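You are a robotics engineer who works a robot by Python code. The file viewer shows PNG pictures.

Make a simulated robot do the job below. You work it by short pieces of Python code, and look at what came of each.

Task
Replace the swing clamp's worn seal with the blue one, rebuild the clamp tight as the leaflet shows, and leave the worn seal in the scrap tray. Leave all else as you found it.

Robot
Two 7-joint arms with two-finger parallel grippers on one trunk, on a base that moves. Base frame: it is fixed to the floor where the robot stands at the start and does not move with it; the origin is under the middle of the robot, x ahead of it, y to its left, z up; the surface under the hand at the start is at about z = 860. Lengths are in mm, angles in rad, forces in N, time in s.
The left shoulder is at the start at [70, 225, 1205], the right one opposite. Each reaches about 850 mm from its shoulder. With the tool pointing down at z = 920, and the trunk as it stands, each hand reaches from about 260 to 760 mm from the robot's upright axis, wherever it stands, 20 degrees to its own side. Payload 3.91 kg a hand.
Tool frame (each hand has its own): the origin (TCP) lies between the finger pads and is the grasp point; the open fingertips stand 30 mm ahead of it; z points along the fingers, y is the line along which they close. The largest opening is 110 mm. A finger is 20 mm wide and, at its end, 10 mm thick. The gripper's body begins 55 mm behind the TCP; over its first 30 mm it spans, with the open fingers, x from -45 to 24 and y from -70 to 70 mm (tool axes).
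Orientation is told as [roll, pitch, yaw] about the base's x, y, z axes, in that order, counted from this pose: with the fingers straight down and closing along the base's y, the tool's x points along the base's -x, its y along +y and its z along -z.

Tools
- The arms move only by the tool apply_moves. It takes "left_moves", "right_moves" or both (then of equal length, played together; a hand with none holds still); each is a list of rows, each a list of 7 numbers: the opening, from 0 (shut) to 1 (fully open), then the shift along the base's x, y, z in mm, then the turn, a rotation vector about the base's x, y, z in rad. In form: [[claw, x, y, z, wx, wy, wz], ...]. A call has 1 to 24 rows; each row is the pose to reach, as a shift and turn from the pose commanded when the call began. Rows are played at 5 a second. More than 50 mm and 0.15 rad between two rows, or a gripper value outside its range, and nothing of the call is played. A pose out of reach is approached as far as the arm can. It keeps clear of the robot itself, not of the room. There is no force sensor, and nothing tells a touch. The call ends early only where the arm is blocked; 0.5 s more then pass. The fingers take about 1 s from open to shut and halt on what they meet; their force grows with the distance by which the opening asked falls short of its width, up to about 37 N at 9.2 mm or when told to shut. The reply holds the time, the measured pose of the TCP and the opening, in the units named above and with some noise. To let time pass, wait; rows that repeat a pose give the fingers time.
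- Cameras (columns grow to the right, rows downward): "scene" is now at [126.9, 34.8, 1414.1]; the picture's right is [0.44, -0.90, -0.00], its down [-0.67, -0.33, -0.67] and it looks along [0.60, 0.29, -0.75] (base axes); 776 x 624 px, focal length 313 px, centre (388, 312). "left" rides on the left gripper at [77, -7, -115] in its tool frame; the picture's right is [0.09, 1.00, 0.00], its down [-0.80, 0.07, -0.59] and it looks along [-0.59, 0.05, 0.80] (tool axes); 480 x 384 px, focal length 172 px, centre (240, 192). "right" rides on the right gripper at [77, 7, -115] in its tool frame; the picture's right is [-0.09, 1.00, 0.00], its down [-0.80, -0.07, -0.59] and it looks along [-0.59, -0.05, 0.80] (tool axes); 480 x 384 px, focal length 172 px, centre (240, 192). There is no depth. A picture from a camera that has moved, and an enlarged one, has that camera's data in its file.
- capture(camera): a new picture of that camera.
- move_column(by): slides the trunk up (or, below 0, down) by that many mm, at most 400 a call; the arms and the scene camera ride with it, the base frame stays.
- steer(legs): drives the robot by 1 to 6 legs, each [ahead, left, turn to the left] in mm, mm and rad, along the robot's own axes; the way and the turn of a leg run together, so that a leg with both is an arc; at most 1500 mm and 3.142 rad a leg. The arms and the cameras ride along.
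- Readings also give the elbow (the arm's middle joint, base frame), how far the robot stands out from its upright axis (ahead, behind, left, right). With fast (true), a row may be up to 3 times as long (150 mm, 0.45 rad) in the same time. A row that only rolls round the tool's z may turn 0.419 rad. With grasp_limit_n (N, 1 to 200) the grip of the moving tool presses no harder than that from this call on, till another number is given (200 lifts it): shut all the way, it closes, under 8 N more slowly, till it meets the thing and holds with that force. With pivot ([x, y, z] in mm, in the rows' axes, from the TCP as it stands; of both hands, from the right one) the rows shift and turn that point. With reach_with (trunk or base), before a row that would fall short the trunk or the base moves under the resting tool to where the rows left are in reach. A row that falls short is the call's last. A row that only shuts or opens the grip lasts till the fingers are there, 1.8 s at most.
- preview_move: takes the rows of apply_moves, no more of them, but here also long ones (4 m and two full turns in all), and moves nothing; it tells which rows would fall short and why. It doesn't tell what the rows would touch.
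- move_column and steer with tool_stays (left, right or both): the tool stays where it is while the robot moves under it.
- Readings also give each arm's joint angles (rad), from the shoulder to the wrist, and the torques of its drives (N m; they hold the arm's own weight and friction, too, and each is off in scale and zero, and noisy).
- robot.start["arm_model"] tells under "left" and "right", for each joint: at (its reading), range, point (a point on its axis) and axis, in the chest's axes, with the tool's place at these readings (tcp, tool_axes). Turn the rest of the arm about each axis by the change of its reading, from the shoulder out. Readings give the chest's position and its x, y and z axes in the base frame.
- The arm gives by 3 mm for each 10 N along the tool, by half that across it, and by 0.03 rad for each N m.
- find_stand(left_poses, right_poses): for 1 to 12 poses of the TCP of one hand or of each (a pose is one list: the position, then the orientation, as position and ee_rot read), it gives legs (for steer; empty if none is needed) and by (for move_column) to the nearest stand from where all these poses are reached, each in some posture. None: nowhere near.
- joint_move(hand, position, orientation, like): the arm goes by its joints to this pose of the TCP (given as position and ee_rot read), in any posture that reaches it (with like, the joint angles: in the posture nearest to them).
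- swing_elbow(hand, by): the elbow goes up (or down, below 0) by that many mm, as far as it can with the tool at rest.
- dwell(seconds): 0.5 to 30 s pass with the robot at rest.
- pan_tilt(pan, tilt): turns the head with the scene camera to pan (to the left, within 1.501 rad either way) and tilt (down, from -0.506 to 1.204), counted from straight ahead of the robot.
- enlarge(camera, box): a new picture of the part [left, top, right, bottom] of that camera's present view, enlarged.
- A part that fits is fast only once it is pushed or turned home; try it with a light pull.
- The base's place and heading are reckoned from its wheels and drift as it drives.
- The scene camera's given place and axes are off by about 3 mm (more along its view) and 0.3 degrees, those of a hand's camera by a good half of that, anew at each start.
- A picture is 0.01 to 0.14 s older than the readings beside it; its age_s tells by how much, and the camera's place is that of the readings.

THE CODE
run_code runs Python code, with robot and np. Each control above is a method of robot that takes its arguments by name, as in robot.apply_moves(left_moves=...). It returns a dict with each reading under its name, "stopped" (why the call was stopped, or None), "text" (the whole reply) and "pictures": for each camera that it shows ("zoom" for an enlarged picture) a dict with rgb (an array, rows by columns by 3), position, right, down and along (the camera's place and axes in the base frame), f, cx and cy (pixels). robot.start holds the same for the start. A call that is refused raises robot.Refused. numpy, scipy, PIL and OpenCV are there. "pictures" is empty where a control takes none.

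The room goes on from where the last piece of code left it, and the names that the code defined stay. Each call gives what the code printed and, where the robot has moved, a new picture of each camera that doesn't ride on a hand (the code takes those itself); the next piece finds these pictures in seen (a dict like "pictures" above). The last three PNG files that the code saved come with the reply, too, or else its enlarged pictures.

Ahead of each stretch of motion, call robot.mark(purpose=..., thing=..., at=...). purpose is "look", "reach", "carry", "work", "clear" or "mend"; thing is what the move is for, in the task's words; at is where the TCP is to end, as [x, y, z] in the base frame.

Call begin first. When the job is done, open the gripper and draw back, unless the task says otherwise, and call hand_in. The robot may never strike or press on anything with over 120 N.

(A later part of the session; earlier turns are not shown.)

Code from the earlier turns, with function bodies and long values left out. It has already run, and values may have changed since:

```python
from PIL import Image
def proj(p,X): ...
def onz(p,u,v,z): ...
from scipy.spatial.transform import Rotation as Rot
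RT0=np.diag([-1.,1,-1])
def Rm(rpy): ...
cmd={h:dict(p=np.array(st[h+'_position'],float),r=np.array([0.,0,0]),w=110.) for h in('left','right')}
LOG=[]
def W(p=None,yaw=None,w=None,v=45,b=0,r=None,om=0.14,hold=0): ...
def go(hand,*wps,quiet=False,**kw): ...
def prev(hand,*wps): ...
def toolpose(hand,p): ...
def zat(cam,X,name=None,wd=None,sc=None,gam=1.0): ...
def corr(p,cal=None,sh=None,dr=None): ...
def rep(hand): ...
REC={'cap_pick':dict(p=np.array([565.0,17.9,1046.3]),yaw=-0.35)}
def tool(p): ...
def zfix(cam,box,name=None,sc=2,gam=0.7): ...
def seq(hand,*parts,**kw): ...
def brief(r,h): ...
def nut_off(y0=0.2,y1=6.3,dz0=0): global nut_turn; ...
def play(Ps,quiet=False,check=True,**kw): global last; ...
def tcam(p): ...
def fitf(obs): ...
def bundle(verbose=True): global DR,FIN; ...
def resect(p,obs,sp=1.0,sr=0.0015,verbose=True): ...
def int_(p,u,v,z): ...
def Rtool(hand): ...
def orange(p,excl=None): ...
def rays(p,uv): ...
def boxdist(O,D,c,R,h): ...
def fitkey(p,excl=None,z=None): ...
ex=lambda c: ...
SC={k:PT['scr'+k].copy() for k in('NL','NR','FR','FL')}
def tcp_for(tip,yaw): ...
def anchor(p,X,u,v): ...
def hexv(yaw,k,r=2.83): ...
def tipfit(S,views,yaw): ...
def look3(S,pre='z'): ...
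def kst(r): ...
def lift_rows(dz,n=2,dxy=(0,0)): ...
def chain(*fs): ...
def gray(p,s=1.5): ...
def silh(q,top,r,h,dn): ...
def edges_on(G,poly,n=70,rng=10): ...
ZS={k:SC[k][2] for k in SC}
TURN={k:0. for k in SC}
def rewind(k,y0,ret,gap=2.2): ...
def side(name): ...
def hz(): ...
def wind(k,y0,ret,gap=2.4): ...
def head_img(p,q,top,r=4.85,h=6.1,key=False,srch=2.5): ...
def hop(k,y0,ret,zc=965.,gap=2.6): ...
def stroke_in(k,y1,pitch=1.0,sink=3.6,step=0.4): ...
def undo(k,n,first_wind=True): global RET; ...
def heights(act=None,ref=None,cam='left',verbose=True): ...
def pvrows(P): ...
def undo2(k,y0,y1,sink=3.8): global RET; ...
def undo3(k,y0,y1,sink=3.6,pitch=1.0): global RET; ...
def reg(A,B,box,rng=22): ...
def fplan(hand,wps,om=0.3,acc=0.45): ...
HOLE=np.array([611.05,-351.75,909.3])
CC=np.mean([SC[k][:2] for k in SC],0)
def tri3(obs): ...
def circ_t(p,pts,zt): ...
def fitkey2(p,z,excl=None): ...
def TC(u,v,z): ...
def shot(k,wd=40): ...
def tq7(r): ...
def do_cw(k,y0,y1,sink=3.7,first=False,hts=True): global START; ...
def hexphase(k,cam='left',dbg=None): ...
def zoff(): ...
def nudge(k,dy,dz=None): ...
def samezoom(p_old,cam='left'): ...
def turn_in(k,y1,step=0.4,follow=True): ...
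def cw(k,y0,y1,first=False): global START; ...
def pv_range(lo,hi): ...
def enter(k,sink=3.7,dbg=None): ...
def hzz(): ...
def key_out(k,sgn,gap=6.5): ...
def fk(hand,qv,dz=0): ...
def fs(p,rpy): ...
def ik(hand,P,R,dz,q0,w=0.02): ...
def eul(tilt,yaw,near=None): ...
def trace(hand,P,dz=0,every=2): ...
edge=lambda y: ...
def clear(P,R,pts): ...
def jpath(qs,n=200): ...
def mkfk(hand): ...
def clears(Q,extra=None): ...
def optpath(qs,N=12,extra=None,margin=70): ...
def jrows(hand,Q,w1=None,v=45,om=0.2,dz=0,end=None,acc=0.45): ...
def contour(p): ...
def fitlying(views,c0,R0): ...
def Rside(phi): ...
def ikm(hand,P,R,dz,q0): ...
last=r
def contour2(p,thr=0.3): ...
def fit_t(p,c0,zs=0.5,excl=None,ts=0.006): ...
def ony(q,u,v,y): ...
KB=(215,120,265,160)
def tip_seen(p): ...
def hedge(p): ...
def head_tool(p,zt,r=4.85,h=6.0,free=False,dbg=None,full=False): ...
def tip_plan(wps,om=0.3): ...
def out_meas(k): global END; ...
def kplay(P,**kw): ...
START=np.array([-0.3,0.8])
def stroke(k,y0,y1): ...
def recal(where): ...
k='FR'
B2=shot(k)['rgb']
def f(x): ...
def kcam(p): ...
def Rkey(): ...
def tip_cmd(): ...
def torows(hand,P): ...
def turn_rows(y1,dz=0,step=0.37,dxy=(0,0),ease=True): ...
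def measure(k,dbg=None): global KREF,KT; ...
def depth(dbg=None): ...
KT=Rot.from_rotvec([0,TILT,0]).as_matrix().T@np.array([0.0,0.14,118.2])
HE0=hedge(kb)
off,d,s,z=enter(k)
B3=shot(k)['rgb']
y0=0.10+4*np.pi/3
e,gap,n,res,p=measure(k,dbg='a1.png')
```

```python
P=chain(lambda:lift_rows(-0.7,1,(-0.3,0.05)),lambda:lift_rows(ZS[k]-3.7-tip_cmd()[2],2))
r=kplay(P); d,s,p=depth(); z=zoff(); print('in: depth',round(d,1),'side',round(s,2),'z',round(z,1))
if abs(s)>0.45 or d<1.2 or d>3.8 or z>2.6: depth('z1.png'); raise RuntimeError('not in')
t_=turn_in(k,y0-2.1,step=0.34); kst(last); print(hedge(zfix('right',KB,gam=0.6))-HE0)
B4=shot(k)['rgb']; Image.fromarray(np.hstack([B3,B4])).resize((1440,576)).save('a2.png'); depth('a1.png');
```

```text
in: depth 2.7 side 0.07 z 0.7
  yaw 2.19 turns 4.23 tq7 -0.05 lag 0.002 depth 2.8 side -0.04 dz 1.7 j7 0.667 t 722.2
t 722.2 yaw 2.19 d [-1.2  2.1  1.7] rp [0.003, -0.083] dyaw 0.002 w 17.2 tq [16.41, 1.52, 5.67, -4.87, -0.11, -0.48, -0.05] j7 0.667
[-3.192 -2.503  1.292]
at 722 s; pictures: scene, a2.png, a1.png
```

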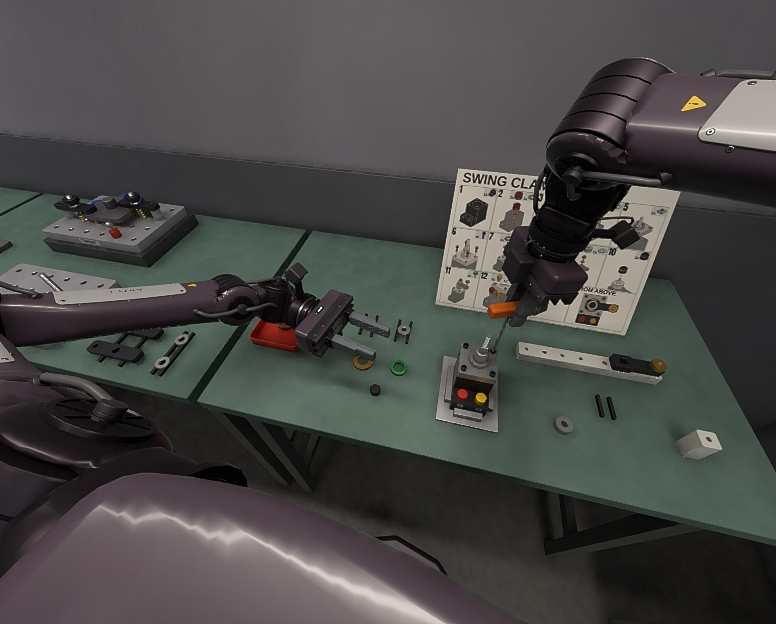

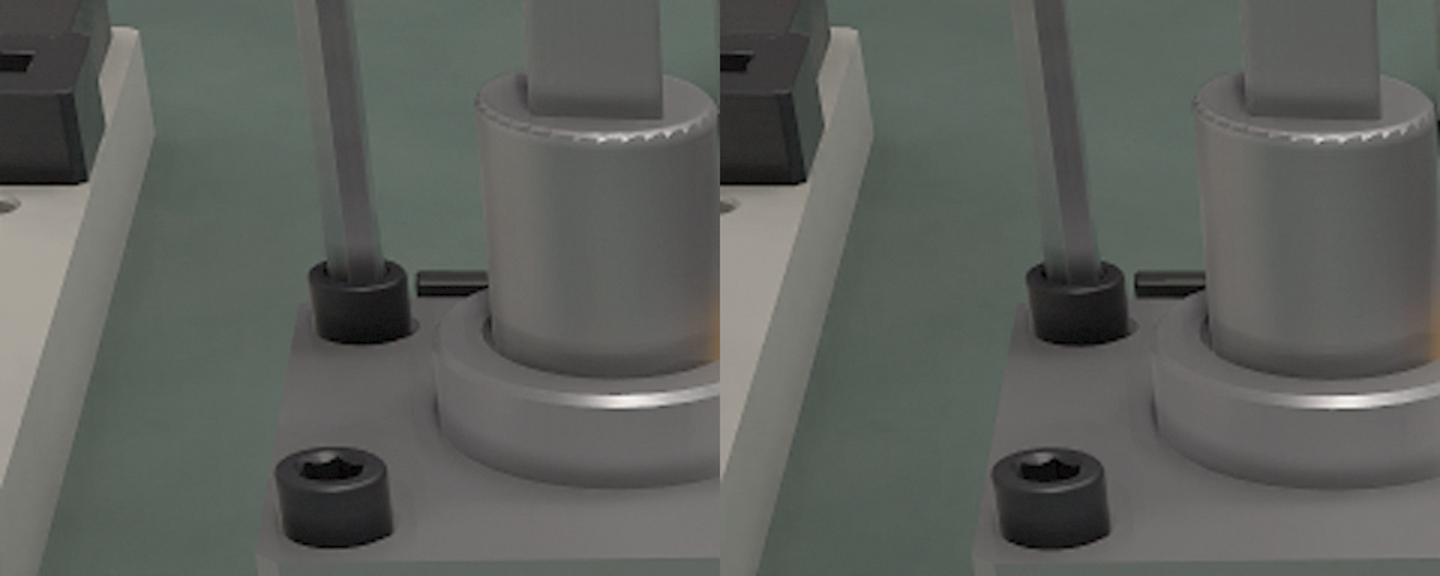

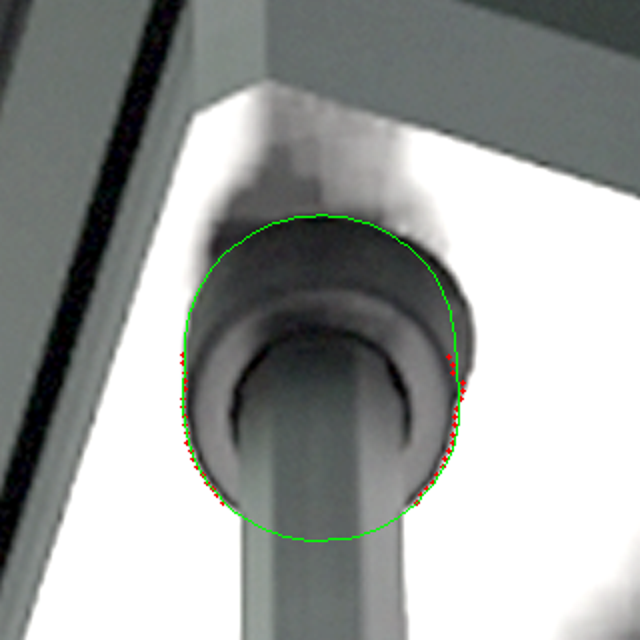

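```python
t_=nudge(k,-0.9,dz=-0.1); TURN[k]+=0.9; kst(last); print(hedge(zfix('right',KB,gam=0.6))-HE0); depth('a1.png')
zat('scene',np.r_[CC,950],'a2.png',wd=60,sc=1,gam=0.6); zat('left',np.r_[CC,950],'a3.png',wd=70,sc=2,gam=0.6);
```

```text
yaw 1.29 tq7 0.12 lag 0.010 w 17.2 depth 3.1 side 0.00 dz 0.5 t 723.4
t 723.4 yaw 1.29 d [-1.4  2.5  0.5] rp [-0.002, -0.073] dyaw 0.01 w 17.2 tq [15.63, 1.65, 5.67, -5.19, -0.43, -0.49, 0.12] j7 1.628
[-4.27  -2.395 -9.03 ]
at 723 s; pictures: scene, a1.png, a2.png, a3.png
```

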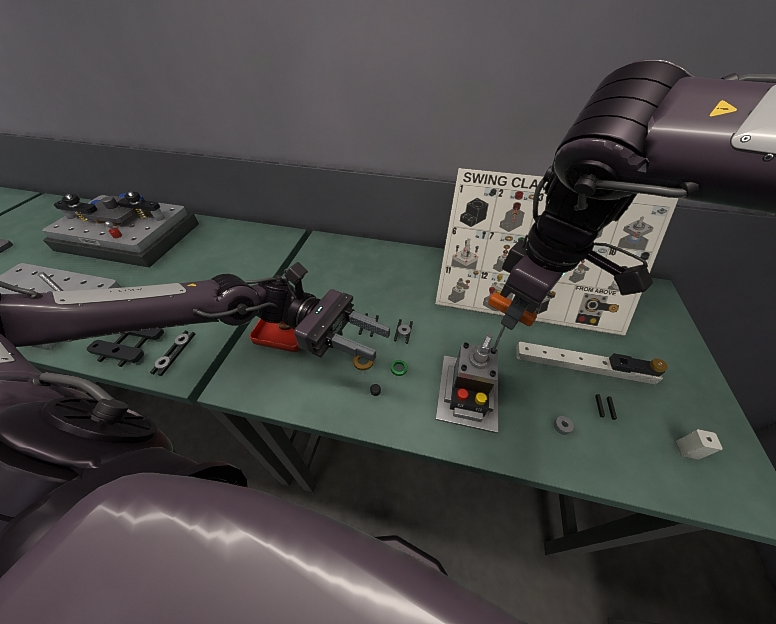

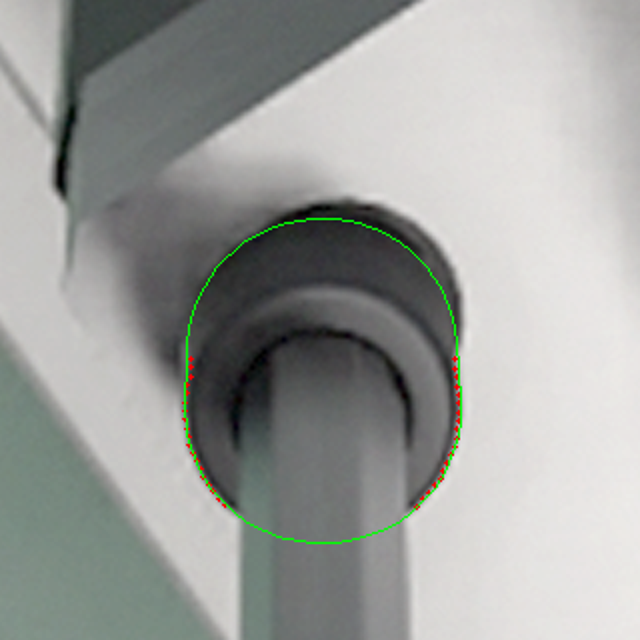

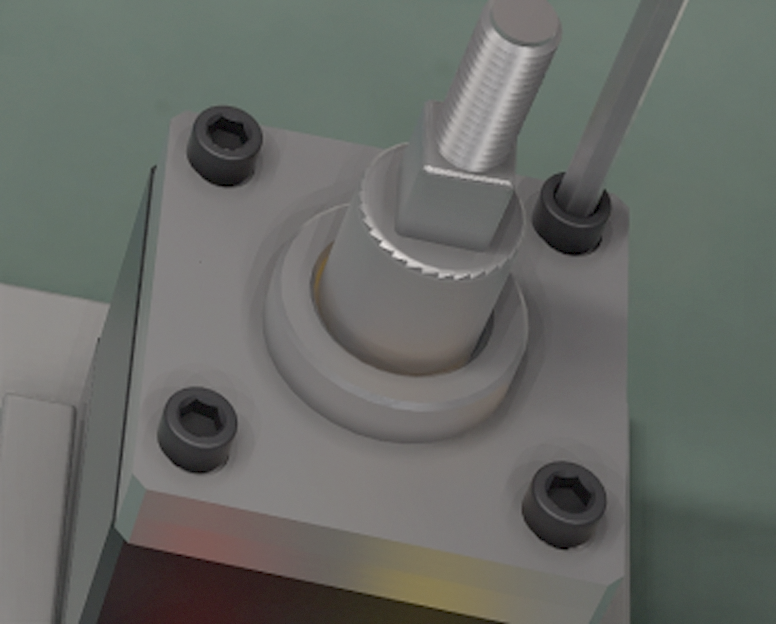

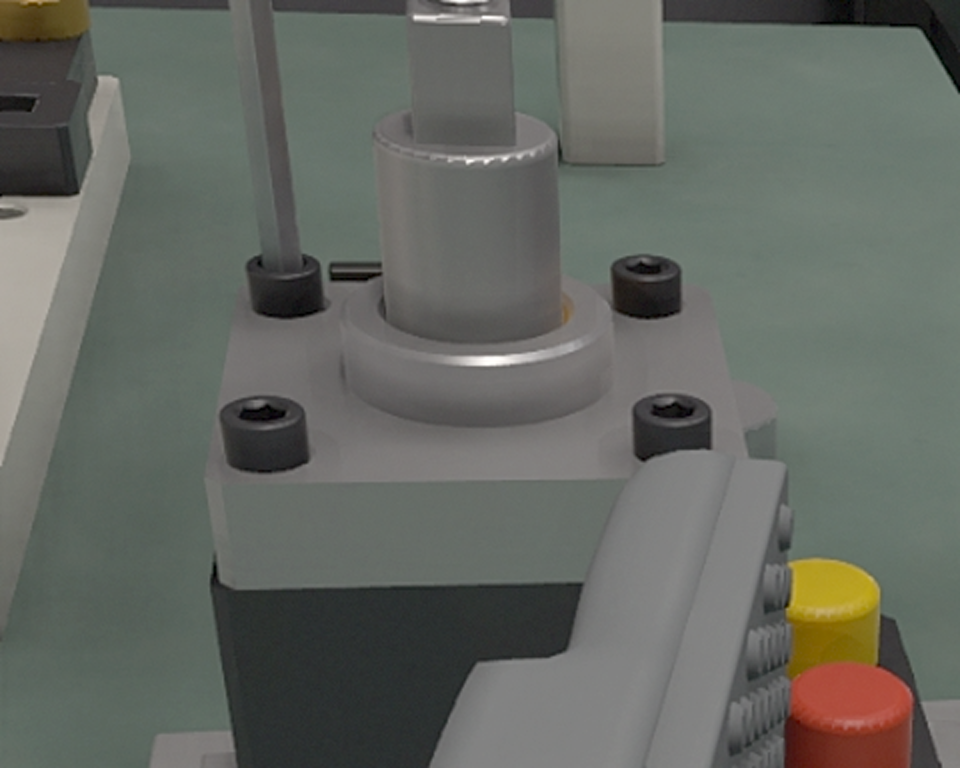

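```python
def near(c):
    p=c['p']
    for k_ in SC:
        if np.linalg.norm(p[:2]-SC[k_][:2])<4 and 1050<p[2]<1090: return k_
prevk=None; cnt=0
for i,(c_,r_) in enumerate(LOG):
    k_=near(c_['right'])
    if k_!=prevk: cnt=0
    prevk=k_; cnt+=1
    if k_ and r_['t']<400 and cnt<=11:
        y=c_['right']['r'][2]; print(i,k_,r_['t'],'z',c_['right']['p'][2].round(1),'yaw',round(y,2),'lag',round((r_['right_ee_rot'][2]-y+np.pi)%(2*np.pi)-np.pi,3),'tq7',r_['right_joint torques'][6],'w',r_['right_gripper_width'])
```

```text
76 NR 220.5 z 1083.4 yaw 0.23 lag -0.002 tq7 -0.21 w 70.8
77 NR 221.3 z 1076.8 yaw 0.23 lag -0.001 tq7 -0.22 w 70.8
78 NR 222.5 z 1076.8 yaw 0.33 lag 0.003 tq7 -0.25 w 70.8
79 NR 223.5 z 1076.8 yaw 0.48 lag -0.001 tq7 -0.27 w 70.8
80 NR 224.9 z 1076.8 yaw 0.8 lag -0.001 tq7 -0.27 w 70.8
81 NR 226.2 z 1076.8 yaw 1.1 lag 0.0 tq7 -0.29 w 70.8
82 NR 227.6 z 1076.8 yaw 1.38 lag -0.001 tq7 -0.3 w 70.8
83 NR 230.8 z 1077.1 yaw 6.4 lag -0.002 tq7 -0.28 w 70.8
84 NR 235.7 z 1083.1 yaw 0.08 lag 0.006 tq7 -0.26 w 70.8
85 NR 240.2 z 1078.5 yaw 6.4 lag 0.006 tq7 -0.27 w 70.8
86 NR 244.5 z 1084.0 yaw 0.08 lag 0.004 tq7 -0.18 w 70.8
93 NL 271.8 z 1086.1 yaw 0.7 lag 0.002 tq7 -0.15 w 70.7
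94 NL 272.5 z 1088.7 yaw 0.7 lag 0.001 tq7 -0.3 w 70.7
95 NL 274.2 z 1084.6 yaw 0.78 lag 0.004 tq7 -0.21 w 70.7
96 NL 275.4 z 1084.6 yaw 0.78 lag 0.004 tq7 -0.25 w 71.8
97 NL 276.6 z 1078.6 yaw 0.78 lag 0.004 tq7 -0.21 w 71.8
98 NL 277.8 z 1064.6 yaw 0.78 lag 0.003 tq7 -0.18 w 71.9
99 NL 278.5 z 1064.6 yaw 0.78 lag 0.007 tq7 -0.26 w 71.3
100 NL 282.0 z 1065.3 yaw 5.99 lag 0.007 tq7 -0.21 w 71.2
101 NL 283.1 z 1072.5 yaw 5.94 lag 0.001 tq7 -0.27 w 71.2
102 NL 286.5 z 1071.3 yaw 0.7 lag 0.003 tq7 -0.3 w 71.2
103 NL 290.7 z 1066.1 yaw 5.99 lag 0.006 tq7 -0.24 w 71.2
114 FL 321.1 z 1070.9 yaw 0.7 lag 0.004 tq7 -0.21 w 71.2
115 FL 325.3 z 1065.5 yaw 5.99 lag 0.002 tq7 -0.19 w 71.2
116 FL 326.3 z 1072.6 yaw 5.94 lag 0.0 tq7 -0.25 w 71.2
117 FL 329.7 z 1071.4 yaw 0.7 lag 0.002 tq7 -0.21 w 71.2
118 FL 333.4 z 1070.1 yaw 5.99 lag 0.006 tq7 -0.26 w 71.2
119 FL 334.4 z 1080.3 yaw 5.94 lag 0.004 tq7 -0.28 w 71.2
120 FL 337.7 z 1079.3 yaw 0.7 lag 0.001 tq7 -0.21 w 71.2
121 FL 341.8 z 1071.0 yaw 5.99 lag 0.007 tq7 -0.25 w 71.2
122 FL 342.7 z 1081.2 yaw 5.94 lag 0.005 tq7 -0.28 w 71.2
123 FL 346.0 z 1080.2 yaw 0.7 lag 0.004 tq7 -0.25 w 71.2
124 FL 350.2 z 1071.9 yaw 5.99 lag 0.005 tq7 -0.28 w 71.2
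132 FR 369.2 z 1077.9 yaw 0.7 lag 0.002 tq7 -0.29 w 71.2
133 FR 373.4 z 1069.6 yaw 5.99 lag 0.007 tq7 -0.28 w 71.2
134 FR 374.4 z 1079.6 yaw 5.94 lag 0.007 tq7 -0.25 w 71.2
135 FR 377.7 z 1078.6 yaw 0.7 lag 0.002 tq7 -0.29 w 71.2
136 FR 381.9 z 1070.1 yaw 6.25 lag 0.003 tq7 -0.24 w 71.2
137 FR 382.9 z 1080.4 yaw 6.2 lag 0.001 tq7 -0.28 w 71.2
138 FR 386.6 z 1079.4 yaw -0.08 lag -0.001 tq7 -0.26 w 71.2
139 FR 391.4 z 1071.3 yaw 6.25 lag 0.005 tq7 -0.22 w 71.2
140 FR 392.4 z 1081.4 yaw 6.2 lag 0.0 tq7 -0.27 w 71.2
141 FR 395.8 z 1080.4 yaw 0.96 lag 0.005 tq7 -0.25 w 71.2
at 723 s; pictures: none, as the robot has not moved
```

```python
ims=[hexphase(k_,'scene') for k_ in ('NR','NL','FL')]
Image.fromarray(np.hstack(ims)).save('a1.png')
ps=zat('scene',HOLE,'a2.png',wd=80,sc=1,gam=0.8); qs=corr(ps,sh=np.zeros(6)); print(proj(qs,HOLE))
print({k_:{h_:np.round(v,2).tolist() if not isinstance(v,dict) else {a:np.round(b,3).tolist() for a,b in v.items()} for h_,v in REC[k_].items()} if isinstance(REC[k_],dict) else REC[k_] for k_ in REC})
```

```text
[406.062 344.482]
{'cap_pick': {'p': [565.0, 17.9, 1046.3], 'yaw': -0.35}, 'cap_put': {'p': [471.55, 174.35, 891.7], 'yaw': -0.35}, 'nut_pick': {'p': [563.5, 15.2, 1037.0], 'yaw': 6.3}, 'nut_put': {'p': [556.7, -154.91, 891.3], 'yaw': 5.9}, 'washer_pick': {'p': [566.54, 12.5, 1027.05], 'r': [0.0, 0.06, -1.34]}, 'washer_put': {'p': [629.3, 185.37, 895.2], 'yaw': -1.34}, 'arm_pick': {'p': [566.39, 12.68, 1013.11], 'yaw': 1.84}, 'arm_put': {'p': [728.27, -243.14, 911.06], 'yaw': 1.8}, 'brass_pick': {'p': [566.05, 17.5, 996.4], 'yaw': -0.35}, 'brass_put': {'p': [521.64, 227.41, 889.4], 'yaw': -0.35}, 'green_pick': {'p': [566.05, 17.5, 990.0], 'yaw': -0.35}, 'green_put': {'p': [538.85, 154.41, 890.6], 'yaw': -0.35}, 'key_pick': {'p': [611.05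, -351.19, 989.47], 'yaw': 0.23}, 'key_put1': {'p': [612.65, -351.17, 984.2], 'yaw': 3.37}, 'cover_pick': {'p': [566.21, 16.53, 971.8], 'yaw': 3.37}, 'seal_pick': {'p': [566.04, 17.87, 966.4], 'yaw': -0.35}, 'blue_pick': {'p': [660.08, 117.75, 892.5], 'yaw': -0.35}, 'key_pick2': {'p': [606.31, -353.03, 976.6]}, 'key_upright': array([ 609.739, -352.535,  992.   ])}
at 723 s; pictures: a1.png, a2.png
```

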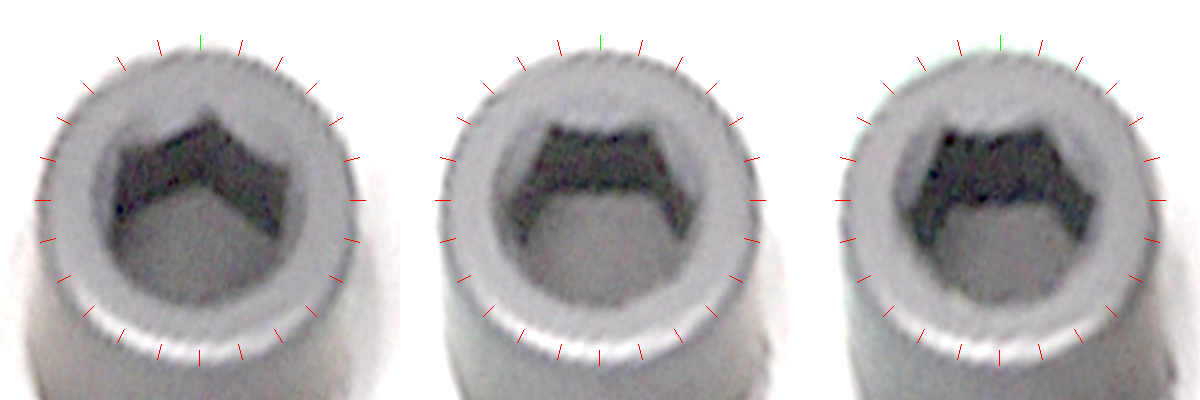

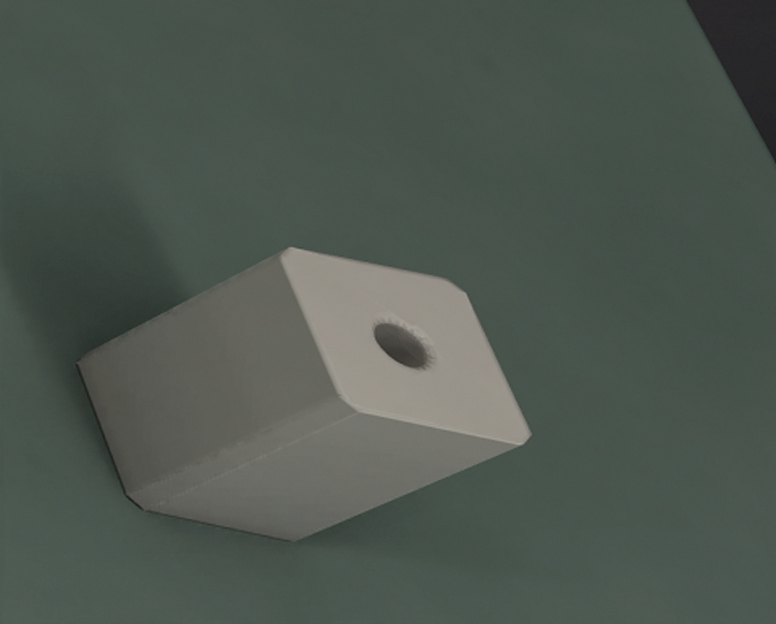

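```python
YK=0.233+np.pi/2
robot.mark(purpose='carry',thing='hex key',at=[float(x) for x in tcp_for(np.r_[HOLE[:2],866],YK)])
print(key_out('FR',-1)); print(hedge(zfix('right',KB,gam=0.6))-HE0)
def slerp_rows(hand,ps,r1,w1,n):
    """smooth rows through the points ps (Bezier) with one steady turn to r1"""
    from scipy.special import comb
    c=cmd[hand]; pts=np.array([c['p']]+list(ps)); m=len(pts)-1; t=np.arange(1,n+1)/n; s=t*t*(3-2*t)*0.6+0.4*t
    B=np.array([comb(m,i)*s**i*(1-s)**(m-i) for i in range(m+1)]).T
    rv=Rot.from_matrix(Rm(r1)@Rm(c['r']).T).as_rotvec(); E=(Rot.from_rotvec(np.outer(s,rv))*Rot.from_matrix(Rm(c['r']))).as_euler('xyz'); E[-1]=r1
    return np.c_[B@pts,E,c['w']+(w1-c['w'])*s]
YL=-0.35-np.pi; G=np.array(REC['green_put']['p'])
PLf=slerp_rows('left',[(510,195,1005),(G[0],G[1]+10,985),(G[0],G[1],935)],[0,0,YL],50,14)
print(PLf.round(1)); print(robot.preview_move(left_moves=torows('left',PLf))['text'])
t0=tip_cmd(); tg=np.r_[HOLE[:2]+[1,-1],HOLE[2]+9]
PR=tip_plan([W(t0+[2,-25,12],b=15),W(tg+[0,25,30],yaw=YK-0.05,b=25),W(tg,yaw=YK,v=25)],om=0.14); print(len(PR)); print(np.array([np.r_[s[:3]+Rm([0,0,s[5]])@RT0@KT,s[3:6]] for s in PR]).round(2)); print(pvrows(PR))
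```

```text
0.37908304412621874
[-3.958 -2.087 -8.24 ]
[[ 492.5  194.9  999.6    0.6    1.5    2.2   40.4]
 [ 495.8  194.3 1000.     0.6    1.4    2.2   40.9]
 [ 500.1  192.9  999.9    0.5    1.3    2.3   41.6]
 [ 505.1  190.7  998.9    0.5    1.2    2.3   42.3]
 [ 510.6  187.4  996.7    0.5    1.     2.3   43.2]
 [ 516.4  183.2  993.1    0.4    0.9    2.4   44.1]
 [ 522.   178.5  988.     0.4    0.8    2.4   45. ]
 [ 527.   173.4  981.5    0.3    0.6    2.5   45.9]
 [ 531.3  168.5  973.7    0.2    0.5    2.5   46.8]
 [ 534.6  164.1  965.1    0.2    0.3    2.6   47.7]
 [ 536.9  160.4  956.3    0.1    0.2    2.7   48.4]
 [ 538.2  157.6  947.8    0.1    0.1    2.7   49.1]
 [ 538.7  155.6  940.5    0.     0.1    2.8   49.6]
 [ 538.8  154.4  935.     0.     0.    -3.5   50. ]]
every row is in reach
11
[[ 594.32  -10.56  965.7     0.     -0.08    1.34]
 [ 596.16  -36.69  972.69    0.     -0.08    1.35]
 [ 598.43  -78.15  969.45    0.     -0.08    1.41]
 [ 600.75 -120.66  965.85    0.     -0.08    1.47]
 [ 603.07 -163.16  962.25    0.     -0.08    1.53]
 [ 605.39 -205.67  958.65    0.     -0.08    1.59]
 [ 607.71 -248.17  955.04    0.     -0.08    1.64]
 [ 610.03 -290.68  951.44    0.     -0.08    1.7 ]
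 [ 611.79 -327.99  942.66    0.     -0.08    1.76]
 [ 612.05 -346.91  925.31    0.     -0.08    1.79]
 [ 612.05 -352.75  918.3     0.     -0.08    1.8 ]]
every row is in reach
at 724 s; pictures: scene, 2061_zoom.png, 2062_zoom.png
```

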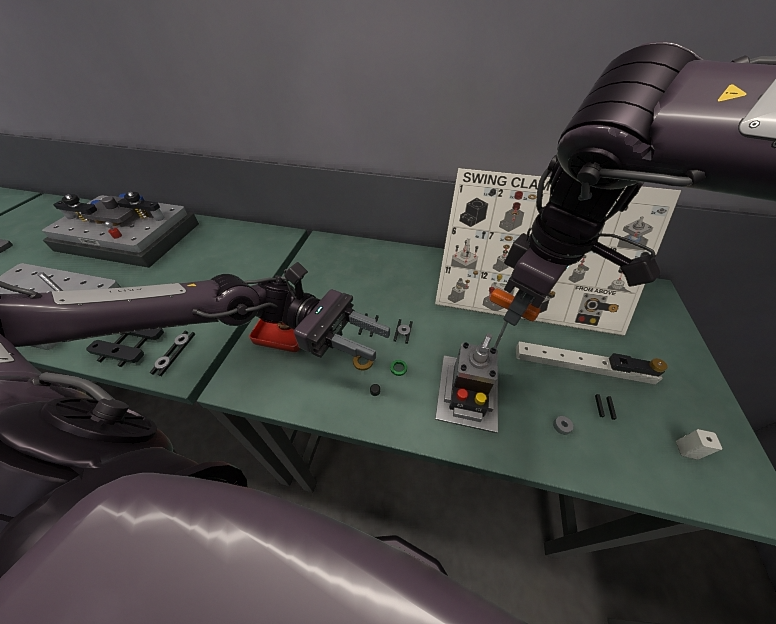

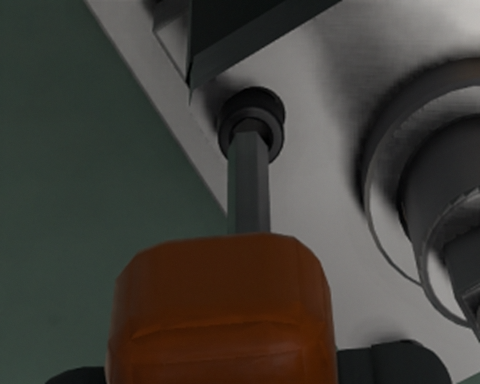

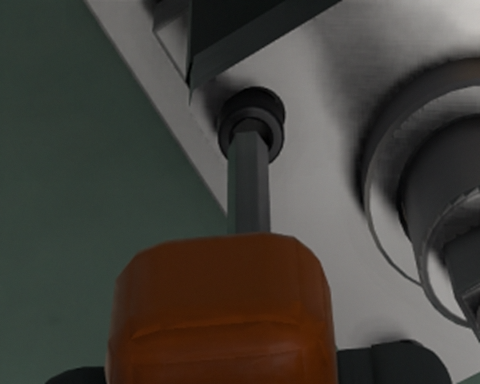

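```python
r=play({'right':PR},quiet=True); kst(r)
kb=zfix('right',KB,'a1.png',gam=0.6); print(hedge(kb)-HE0,tip_seen(kb))
ps=zat('scene',HOLE+[0,0,10],'a2.png',wd=60,sc=1,gam=0.8)
```

```text
t 727.8 yaw 1.8 d [-0.4  2.   0.2] rp [0.003, -0.075] dyaw 0.001 w 17.2 tq [15.16, -6.97, 7.21, -3.58, -0.13, -0.01, -0.26] j7 0.34
[-1.667 -0.578 -6.944] (array([ 0.079, -0.065]), np.float32(8.188267))
at 728 s; pictures: scene, a1.png, a2.png
```

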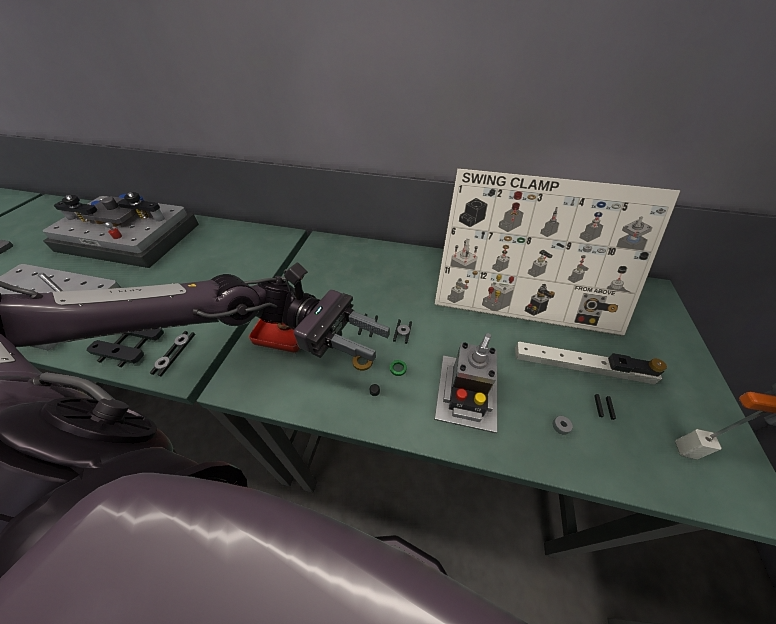

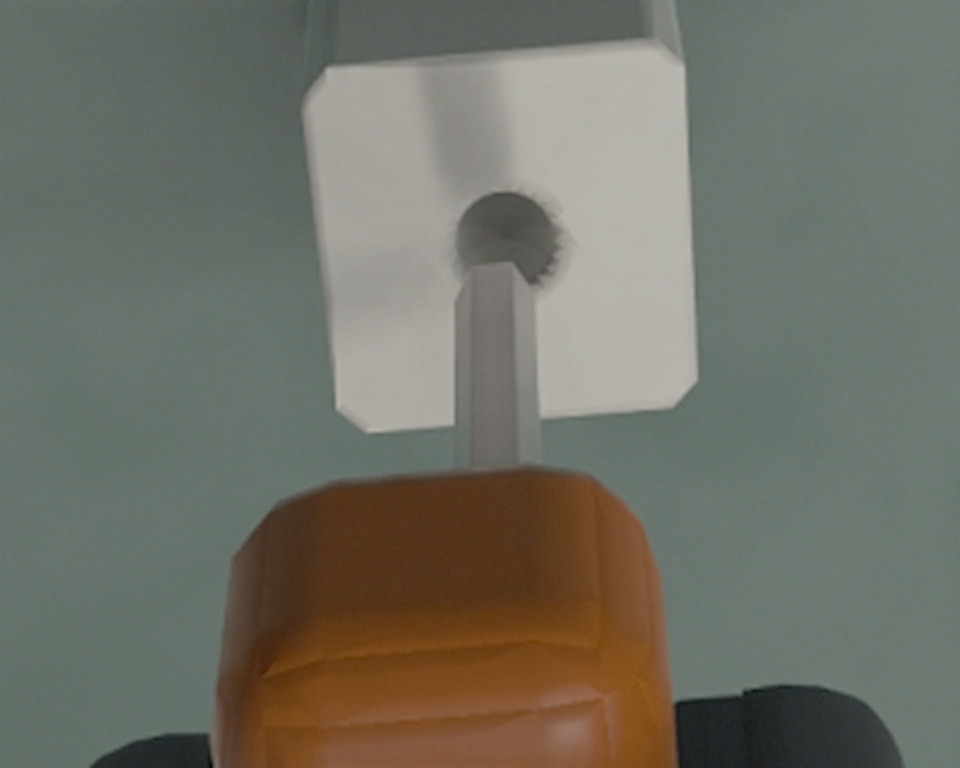

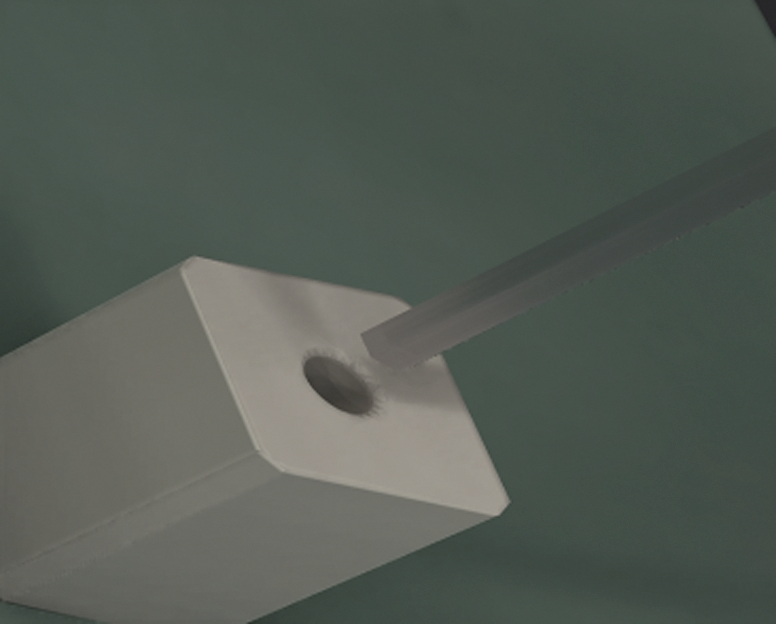

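```python
za=(toolpose('right',kb)[0][2]+last['right_position'][2]+cmd['right']['p'][2])/3
x=onz(kcam(kb),508,241,za-HOLE[2]); e=Rkey()@np.r_[x[:2]-KT[:2],0]; print(x,e,za-HOLE[2]-KT[2])
qs=corr(ps,sh=np.zeros(6)); print('scene',onz(qs,340,385,HOLE[2])-onz(qs,384,349,za-KT[2]))
```

```text
[ -8.554   1.633 126.759] [-0.899 -0.686  0.   ] 8.891379123878238
scene [-0.772 -1.028 -8.891]
at 728 s; pictures: none, as the robot has not moved
```

```python
c=cmd['right']['p'].copy(); c1=c+[-0.85,-0.8,-6]; c2=c1.copy(); c2[2]=866.3+KT[2]
r=go('right',W(c1,v=6),W(c1+[0,0,-8],v=8),W(c2+[0,0,5],v=18),W(c2,v=6),quiet=True); kst(r)
kb=zfix('right',(150,90,330,234),'a1.png',gam=0.6); print(hedge(zfix('right',KB,gam=0.6))-HE0)
for i,(c_,r_) in enumerate(LOG[:76]):
    for h_ in ('left','right'):
        if i>0 and abs(c_[h_]['w']-LOG[i-1][0][h_]['w'])>1: print(i,h_,r_['t'],c_[h_]['p'].round(1),c_[h_]['r'].round(2),'w',round(float(c_[h_]['w']),1),r_[h_+'_gripper_width'])
```

```text
t 729.5 yaw 1.8 d [-1.   3.1  0. ] rp [0.001, -0.076] dyaw 0.003 w 17.2 tq [15.34, -6.09, 7.41, -2.69, -0.03, 0.03, -0.3] j7 0.347
[-0.532 -2.428 -4.142]
1 left 13.6 [ 565.    17.9 1046.3] [ 0.    0.   -0.35] w 34.0 34.1
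2 left 14.6 [ 565.    17.9 1046.3] [ 0.    0.   -0.35] w 0.0 18.8
6 left 20.0 [471.6 174.4 891.7] [ 0.    0.   -0.35] w 32.0 32.1
7 left 22.0 [ 523.6  227.6 1090. ] [ 0.    0.   -0.15] w 44.0 44.4
8 right 24.7 [ 562.9   16.  1062. ] [0.   0.   0.23] w 46.0 45.9
9 right 26.1 [ 563.5   15.2 1033. ] [0.   0.   0.23] w 42.0 43.0
10 right 27.1 [ 563.5   15.2 1033. ] [0.   0.   0.23] w 0.0 28.6
13 right 36.6 [ 563.5   15.2 1034.4] [0.  0.  0.2] w 38.0 38.0
14 right 41.1 [ 563.5   15.2 1035.9] [0.  0.  6.3] w 0.0 28.8
15 right 45.6 [ 563.5   15.2 1035.9] [0.  0.  0.2] w 38.0 38.0
16 right 50.0 [ 563.5   15.2 1037.3] [0.  0.  6.3] w 0.0 28.2
17 right 54.4 [ 563.5   15.2 1037.3] [0.  0.  0.2] w 38.0 38.3
18 right 58.8 [ 563.5   15.2 1038.8] [0.  0.  6.3] w 0.0 28.8
19 right 63.1 [ 563.5   15.2 1038.8] [0.  0.  0.2] w 38.0 37.8
20 right 67.7 [ 563.5   15.2 1040.2] [0.  0.  6.3] w 0.0 28.8
21 right 72.1 [ 563.5   15.2 1040.2] [0.  0.  0.2] w 38.0 37.8
22 right 76.5 [ 563.5   15.2 1041.7] [0.  0.  6.3] w 0.0 28.2
23 right 81.0 [ 563.5   15.2 1039.9] [0.  0.  0.2] w 38.0 38.5
24 right 85.5 [ 563.5   15.2 1041.1] [0.  0.  6.3] w 0.0 28.7
25 right 90.0 [ 563.5   15.2 1041.1] [0.  0.  0.2] w 38.0 37.9
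26 right 94.5 [ 563.5   15.2 1042.3] [0.  0.  6.3] w 0.0 28.8
27 right 98.9 [ 563.5   15.2 1042.3] [0.  0.  0.2] w 38.0 37.9
28 right 103.4 [ 563.5   15.2 1043.5] [0.  0.  6.3] w 0.0 27.9
29 right 107.9 [ 563.5   15.2 1043.5] [0.  0.  0.2] w 38.0 38.2
30 right 112.4 [ 563.5   15.2 1044.7] [0.  0.  6.3] w 0.0 28.7
31 right 116.8 [ 563.5   15.2 1044.7] [0.  0.  0.2] w 38.0 37.6
32 right 121.3 [ 563.5   15.2 1045.9] [0.  0.  6.3] w 0.0 28.6
33 right 125.8 [ 563.5   15.2 1045.9] [0.  0.  0.2] w 38.0 37.6
34 right 130.3 [ 563.5   15.2 1047.2] [0.  0.  6.3] w 0.0 28.3
35 right 134.8 [ 563.5   15.2 1047.2] [0.  0.  0.2] w 38.0 38.1
36 right 139.2 [ 563.5   15.2 1048.4] [0.  0.  6.3] w 0.0 28.4
37 right 143.6 [ 563.5   15.2 1048.4] [0.  0.  0.2] w 38.0 38.0
38 right 152.5 [ 563.5   15.2 1049.6] [0.  0.  6.3] w 0.0 9.2
42 right 159.0 [ 556.7 -154.9  891.3] [0.  0.  5.9] w 42.0 42.1
43 right 160.1 [ 616.8 -192.2 1085. ] [0.  0.  6.3] w 44.0 42.1
44 right 162.7 [ 613.1 -198.2 1085. ] [0.   0.   3.35] w 50.0 50.2
45 left 166.0 [ 566.2   15.9 1061. ] [ 0.    0.   -1.34] w 37.0 37.5
46 left 167.3 [ 566.5   12.5 1027. ] [ 0.    0.06 -1.34] w 35.0 35.2
47 left 168.1 [ 566.5   12.5 1027. ] [ 0.    0.06 -1.34] w 0.0 26.7
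51 left 173.9 [629.3 185.4 895.2] [ 0.    0.   -1.34] w 36.0 35.3
52 left 176.0 [ 529.8  229.7 1075. ] [ 0.    0.   -0.15] w 56.0 55.6
53 right 179.0 [ 566.5    8.  1038.7] [ 0.   -0.07  1.85] w 48.0 48.0
54 right 180.0 [ 567.2   10.  1012.8] [ 0.   -0.07  1.85] w 44.0 44.3
55 right 181.0 [ 567.2   10.  1012.8] [ 0.   -0.07  1.85] w 0.0 29.6
59 right 187.8 [ 728.3 -243.1  911.1] [0.  0.  1.8] w 44.0 44.4
60 right 189.9 [ 611.1 -351.9 1042. ] [0.  0.  1.8] w 36.0 36.7
61 left 193.7 [566.2  16.7 996.4] [ 0.    0.   -0.35] w 54.0 54.4
62 left 194.9 [566.   17.5 996.4] [ 0.    0.   -0.35] w 0.0 39.9
65 left 200.2 [521.6 227.4 889.4] [ 0.    0.   -0.35] w 52.0 51.8
66 left 204.1 [566.   17.5 990. ] [ 0.    0.   -0.35] w 46.0 46.1
67 left 205.1 [566.   17.5 990. ] [ 0.    0.   -0.35] w 0.0 32.0
70 left 209.6 [538.8 154.4 890.6] [ 0.    0.   -0.35] w 44.0 43.7
71 left 212.0 [ 520.   227.4 1005. ] [ 0.   0.  -0.1] w 48.0 47.6
72 right 214.3 [ 609.3 -351.3  989.5] [0.   0.   0.23] w 86.0 86.8
73 right 215.0 [ 611.  -351.2  989.5] [0.   0.   0.23] w 78.0 77.8
74 right 216.6 [ 611.  -351.2  989.5] [0.   0.   0.23] w 0.0 70.8
at 729 s; pictures: scene, a1.png
```

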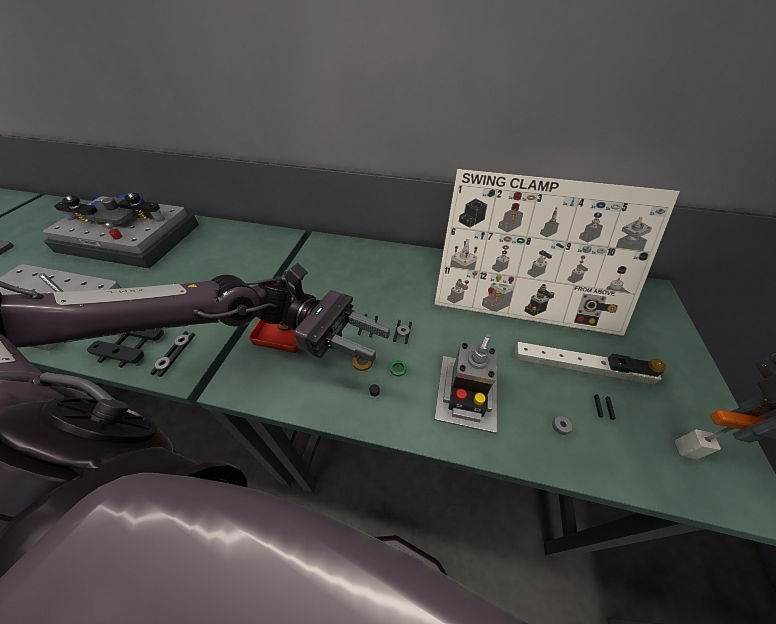

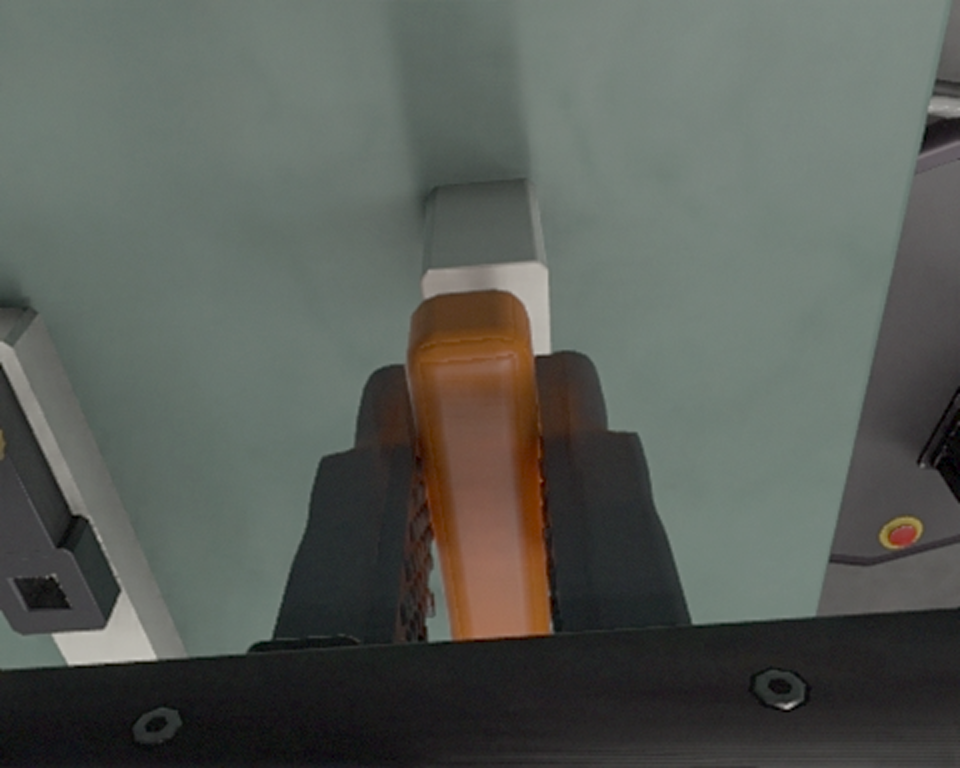

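```python
c=cmd['right']['p'].copy(); AP=np.array(REC['arm_put']['p'])
robot.mark(purpose='clear',thing='hex key',at=[float(c[0]),float(c[1]),1032.])
r=seq('right',('g',42),[W(c+[0,0,48],r=[0,0,YK],w=44,v=30)],quiet=True)
robot.mark(purpose='reach',thing='green ring',at=[float(x) for x in G])
PR=slerp_rows('right',[(660,-305,1040),(AP[0],AP[1],1020),(AP[0],AP[1],965)],[0,0,1.802],44,14)
r=play({'left':PLf,'right':PR},fast=True)
rep('left'); rep('right')
gl=zat('left',np.r_[G[:2],865],'a1.png',wd=100,sc=2,gam=0.7)
zat('scene',HOLE+[0,0,30],'a2.png',wd=130,sc=1,gam=0.8)
ar=zat('right',np.r_[AP[:2],895],'a3.png',wd=200,sc=2,gam=0.6)
```

```text
left t 735.8 p [535.6, 155.0, 937.0] d [-3.2  0.6  2. ] rot [-0.005, -0.002, 2.787] w 49.8 
   q [1.665, 0.75, -1.719, 1.92, -1.471, 0.028, -0.757] tq [14.48, 0.15, 8.06, -1.1, 0.1, -0.01, -0.04]
right t 735.8 p [727.8, -241.0, 964.4] d [-0.5  2.1 -0.6] rot [0.0, 0.002, 1.807] w 43.2 
   q [1.901, 0.328, -2.293, 1.007, -1.197, 0.581, 0.442] tq [21.26, -2.03, 4.87, -4.22, -0.18, -0.09, -0.25]
left cam-TCP [536.76 154.64 936.04] minus cmd [-2.08  0.23  1.04] rp [-4.3 -0.8] dyaw -2.9
right cam-TCP [ 729.06 -242.05  965.56] minus cmd [0.79 1.09 0.56] rp [-1.7  0.6] dyaw 3.5
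at 736 s; pictures: scene, a1.png, a2.png, a3.png
```

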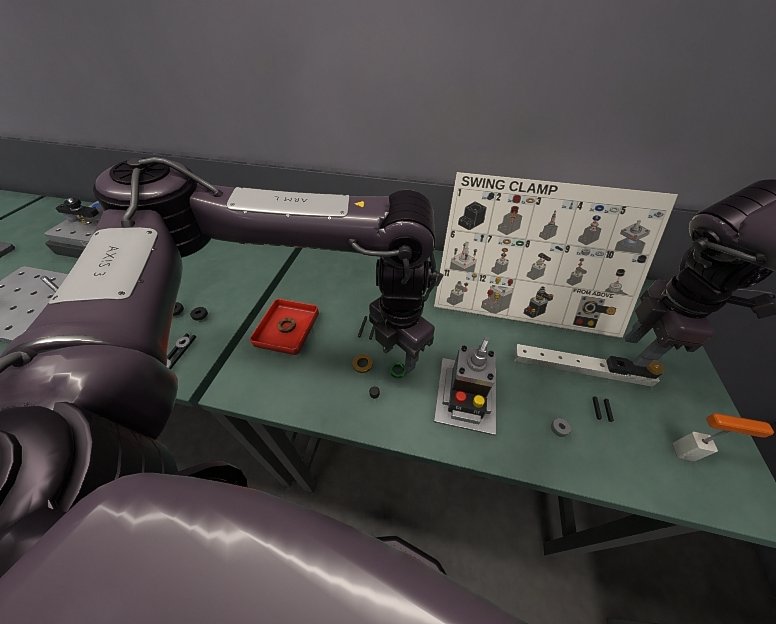

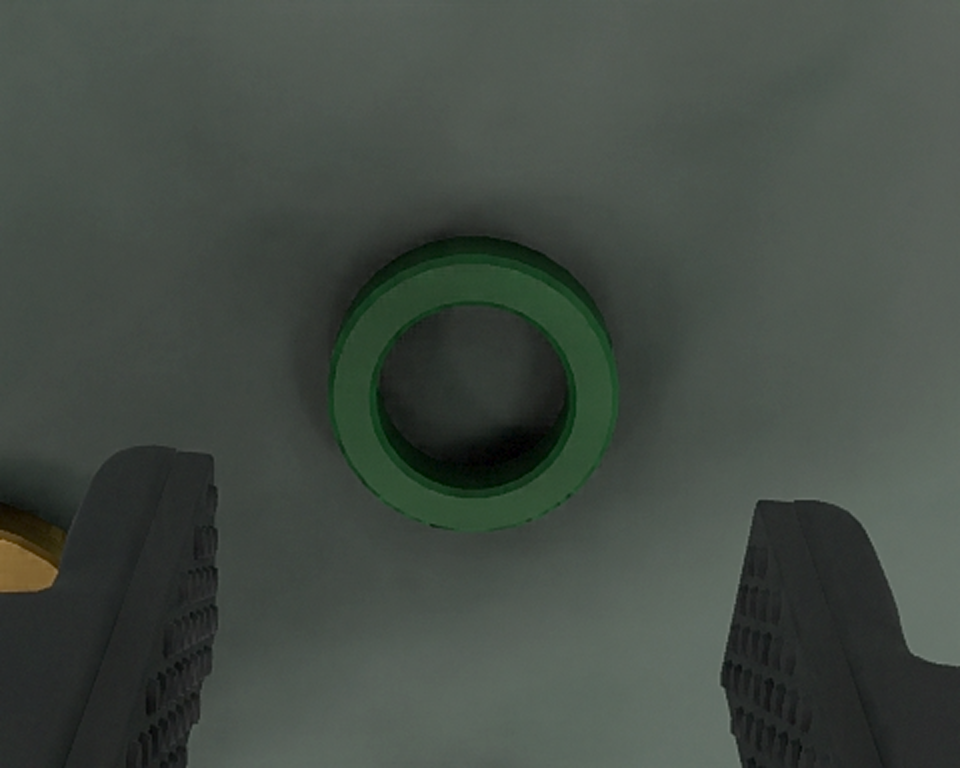

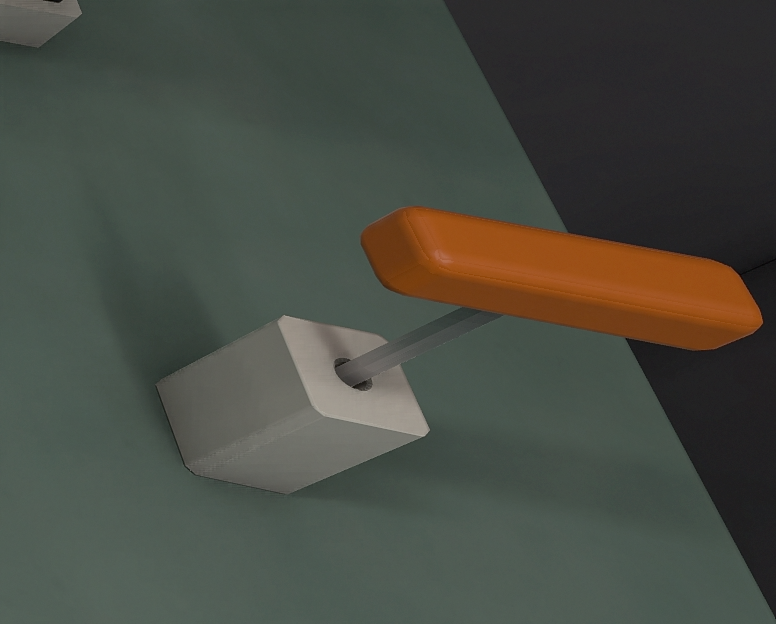

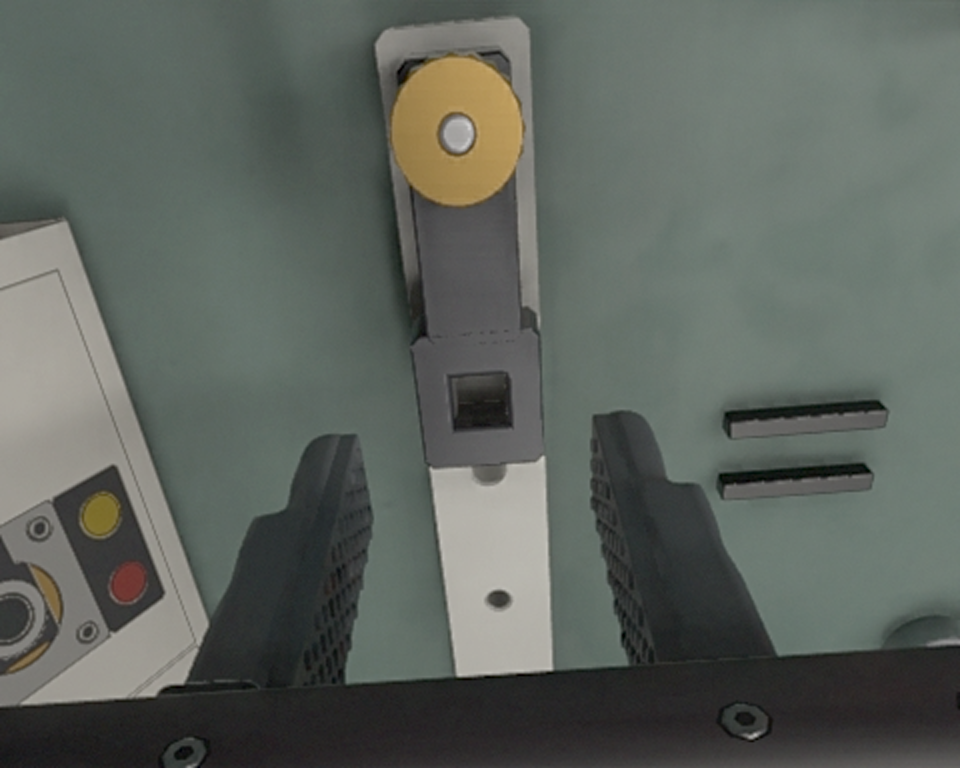

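```python
zt=936.5-867.3
c1,e1=circ_t(gl,[(329,392),(619,398),(474,531),(474,253)],zt+0.4); c2,e2=circ_t(gl,[(371,398),(576,401),(473,301),(473,497)],zt); print(c1,e1,c2,e2)
d=Rtool('left')@np.r_[(c1[:2]+c2[:2])/2,0]; print(d)
GP=np.r_[cmd['left']['p'][:2]+d[:2],890.0]
prev('left',W(GP+[0,0,20],w=46),W(GP,w=44),W(GP+[0,0,120]),W((566.4,17.5,1065)),W((566.4,17.5,990)))
for i in range(61,72): c_,r_=LOG[i]; print(i,c_['left']['p'].round(1),r_['left_position'],r_['left_gripper_width'])
```

```text
[ 0.15 -0.58 16.96] 0.04 [-0.1  -0.63 11.98] 0.03
[0.231 0.56  0.   ]
11 rows: every row is in reach
61 [566.2  16.7 996.4] [564.5, 15.5, 996.6] 54.4
62 [566.   17.5 996.4] [565.0, 16.6, 998.4] 39.9
63 [ 566.    17.5 1014.4] [565.2, 17.7, 1016.0] 39.9
64 [521.6 227.4 889.4] [519.7, 228.3, 892.1] 39.9
65 [521.6 227.4 889.4] [519.7, 228.5, 890.1] 51.8
66 [566.   17.5 990. ] [564.4, 18.4, 991.4] 46.1
67 [566.   17.5 990. ] [563.9, 18.2, 991.6] 32.0
68 [566.   17.5 998. ] [563.6, 18.0, 999.5] 32.0
69 [538.8 154.4 890.6] [535.8, 155.4, 891.8] 32.0
70 [538.8 154.4 890.6] [536.2, 155.1, 891.7] 43.7
71 [ 520.   227.4 1005. ] [519.2, 228.6, 1006.9] 47.6
at 736 s; pictures: scene
```

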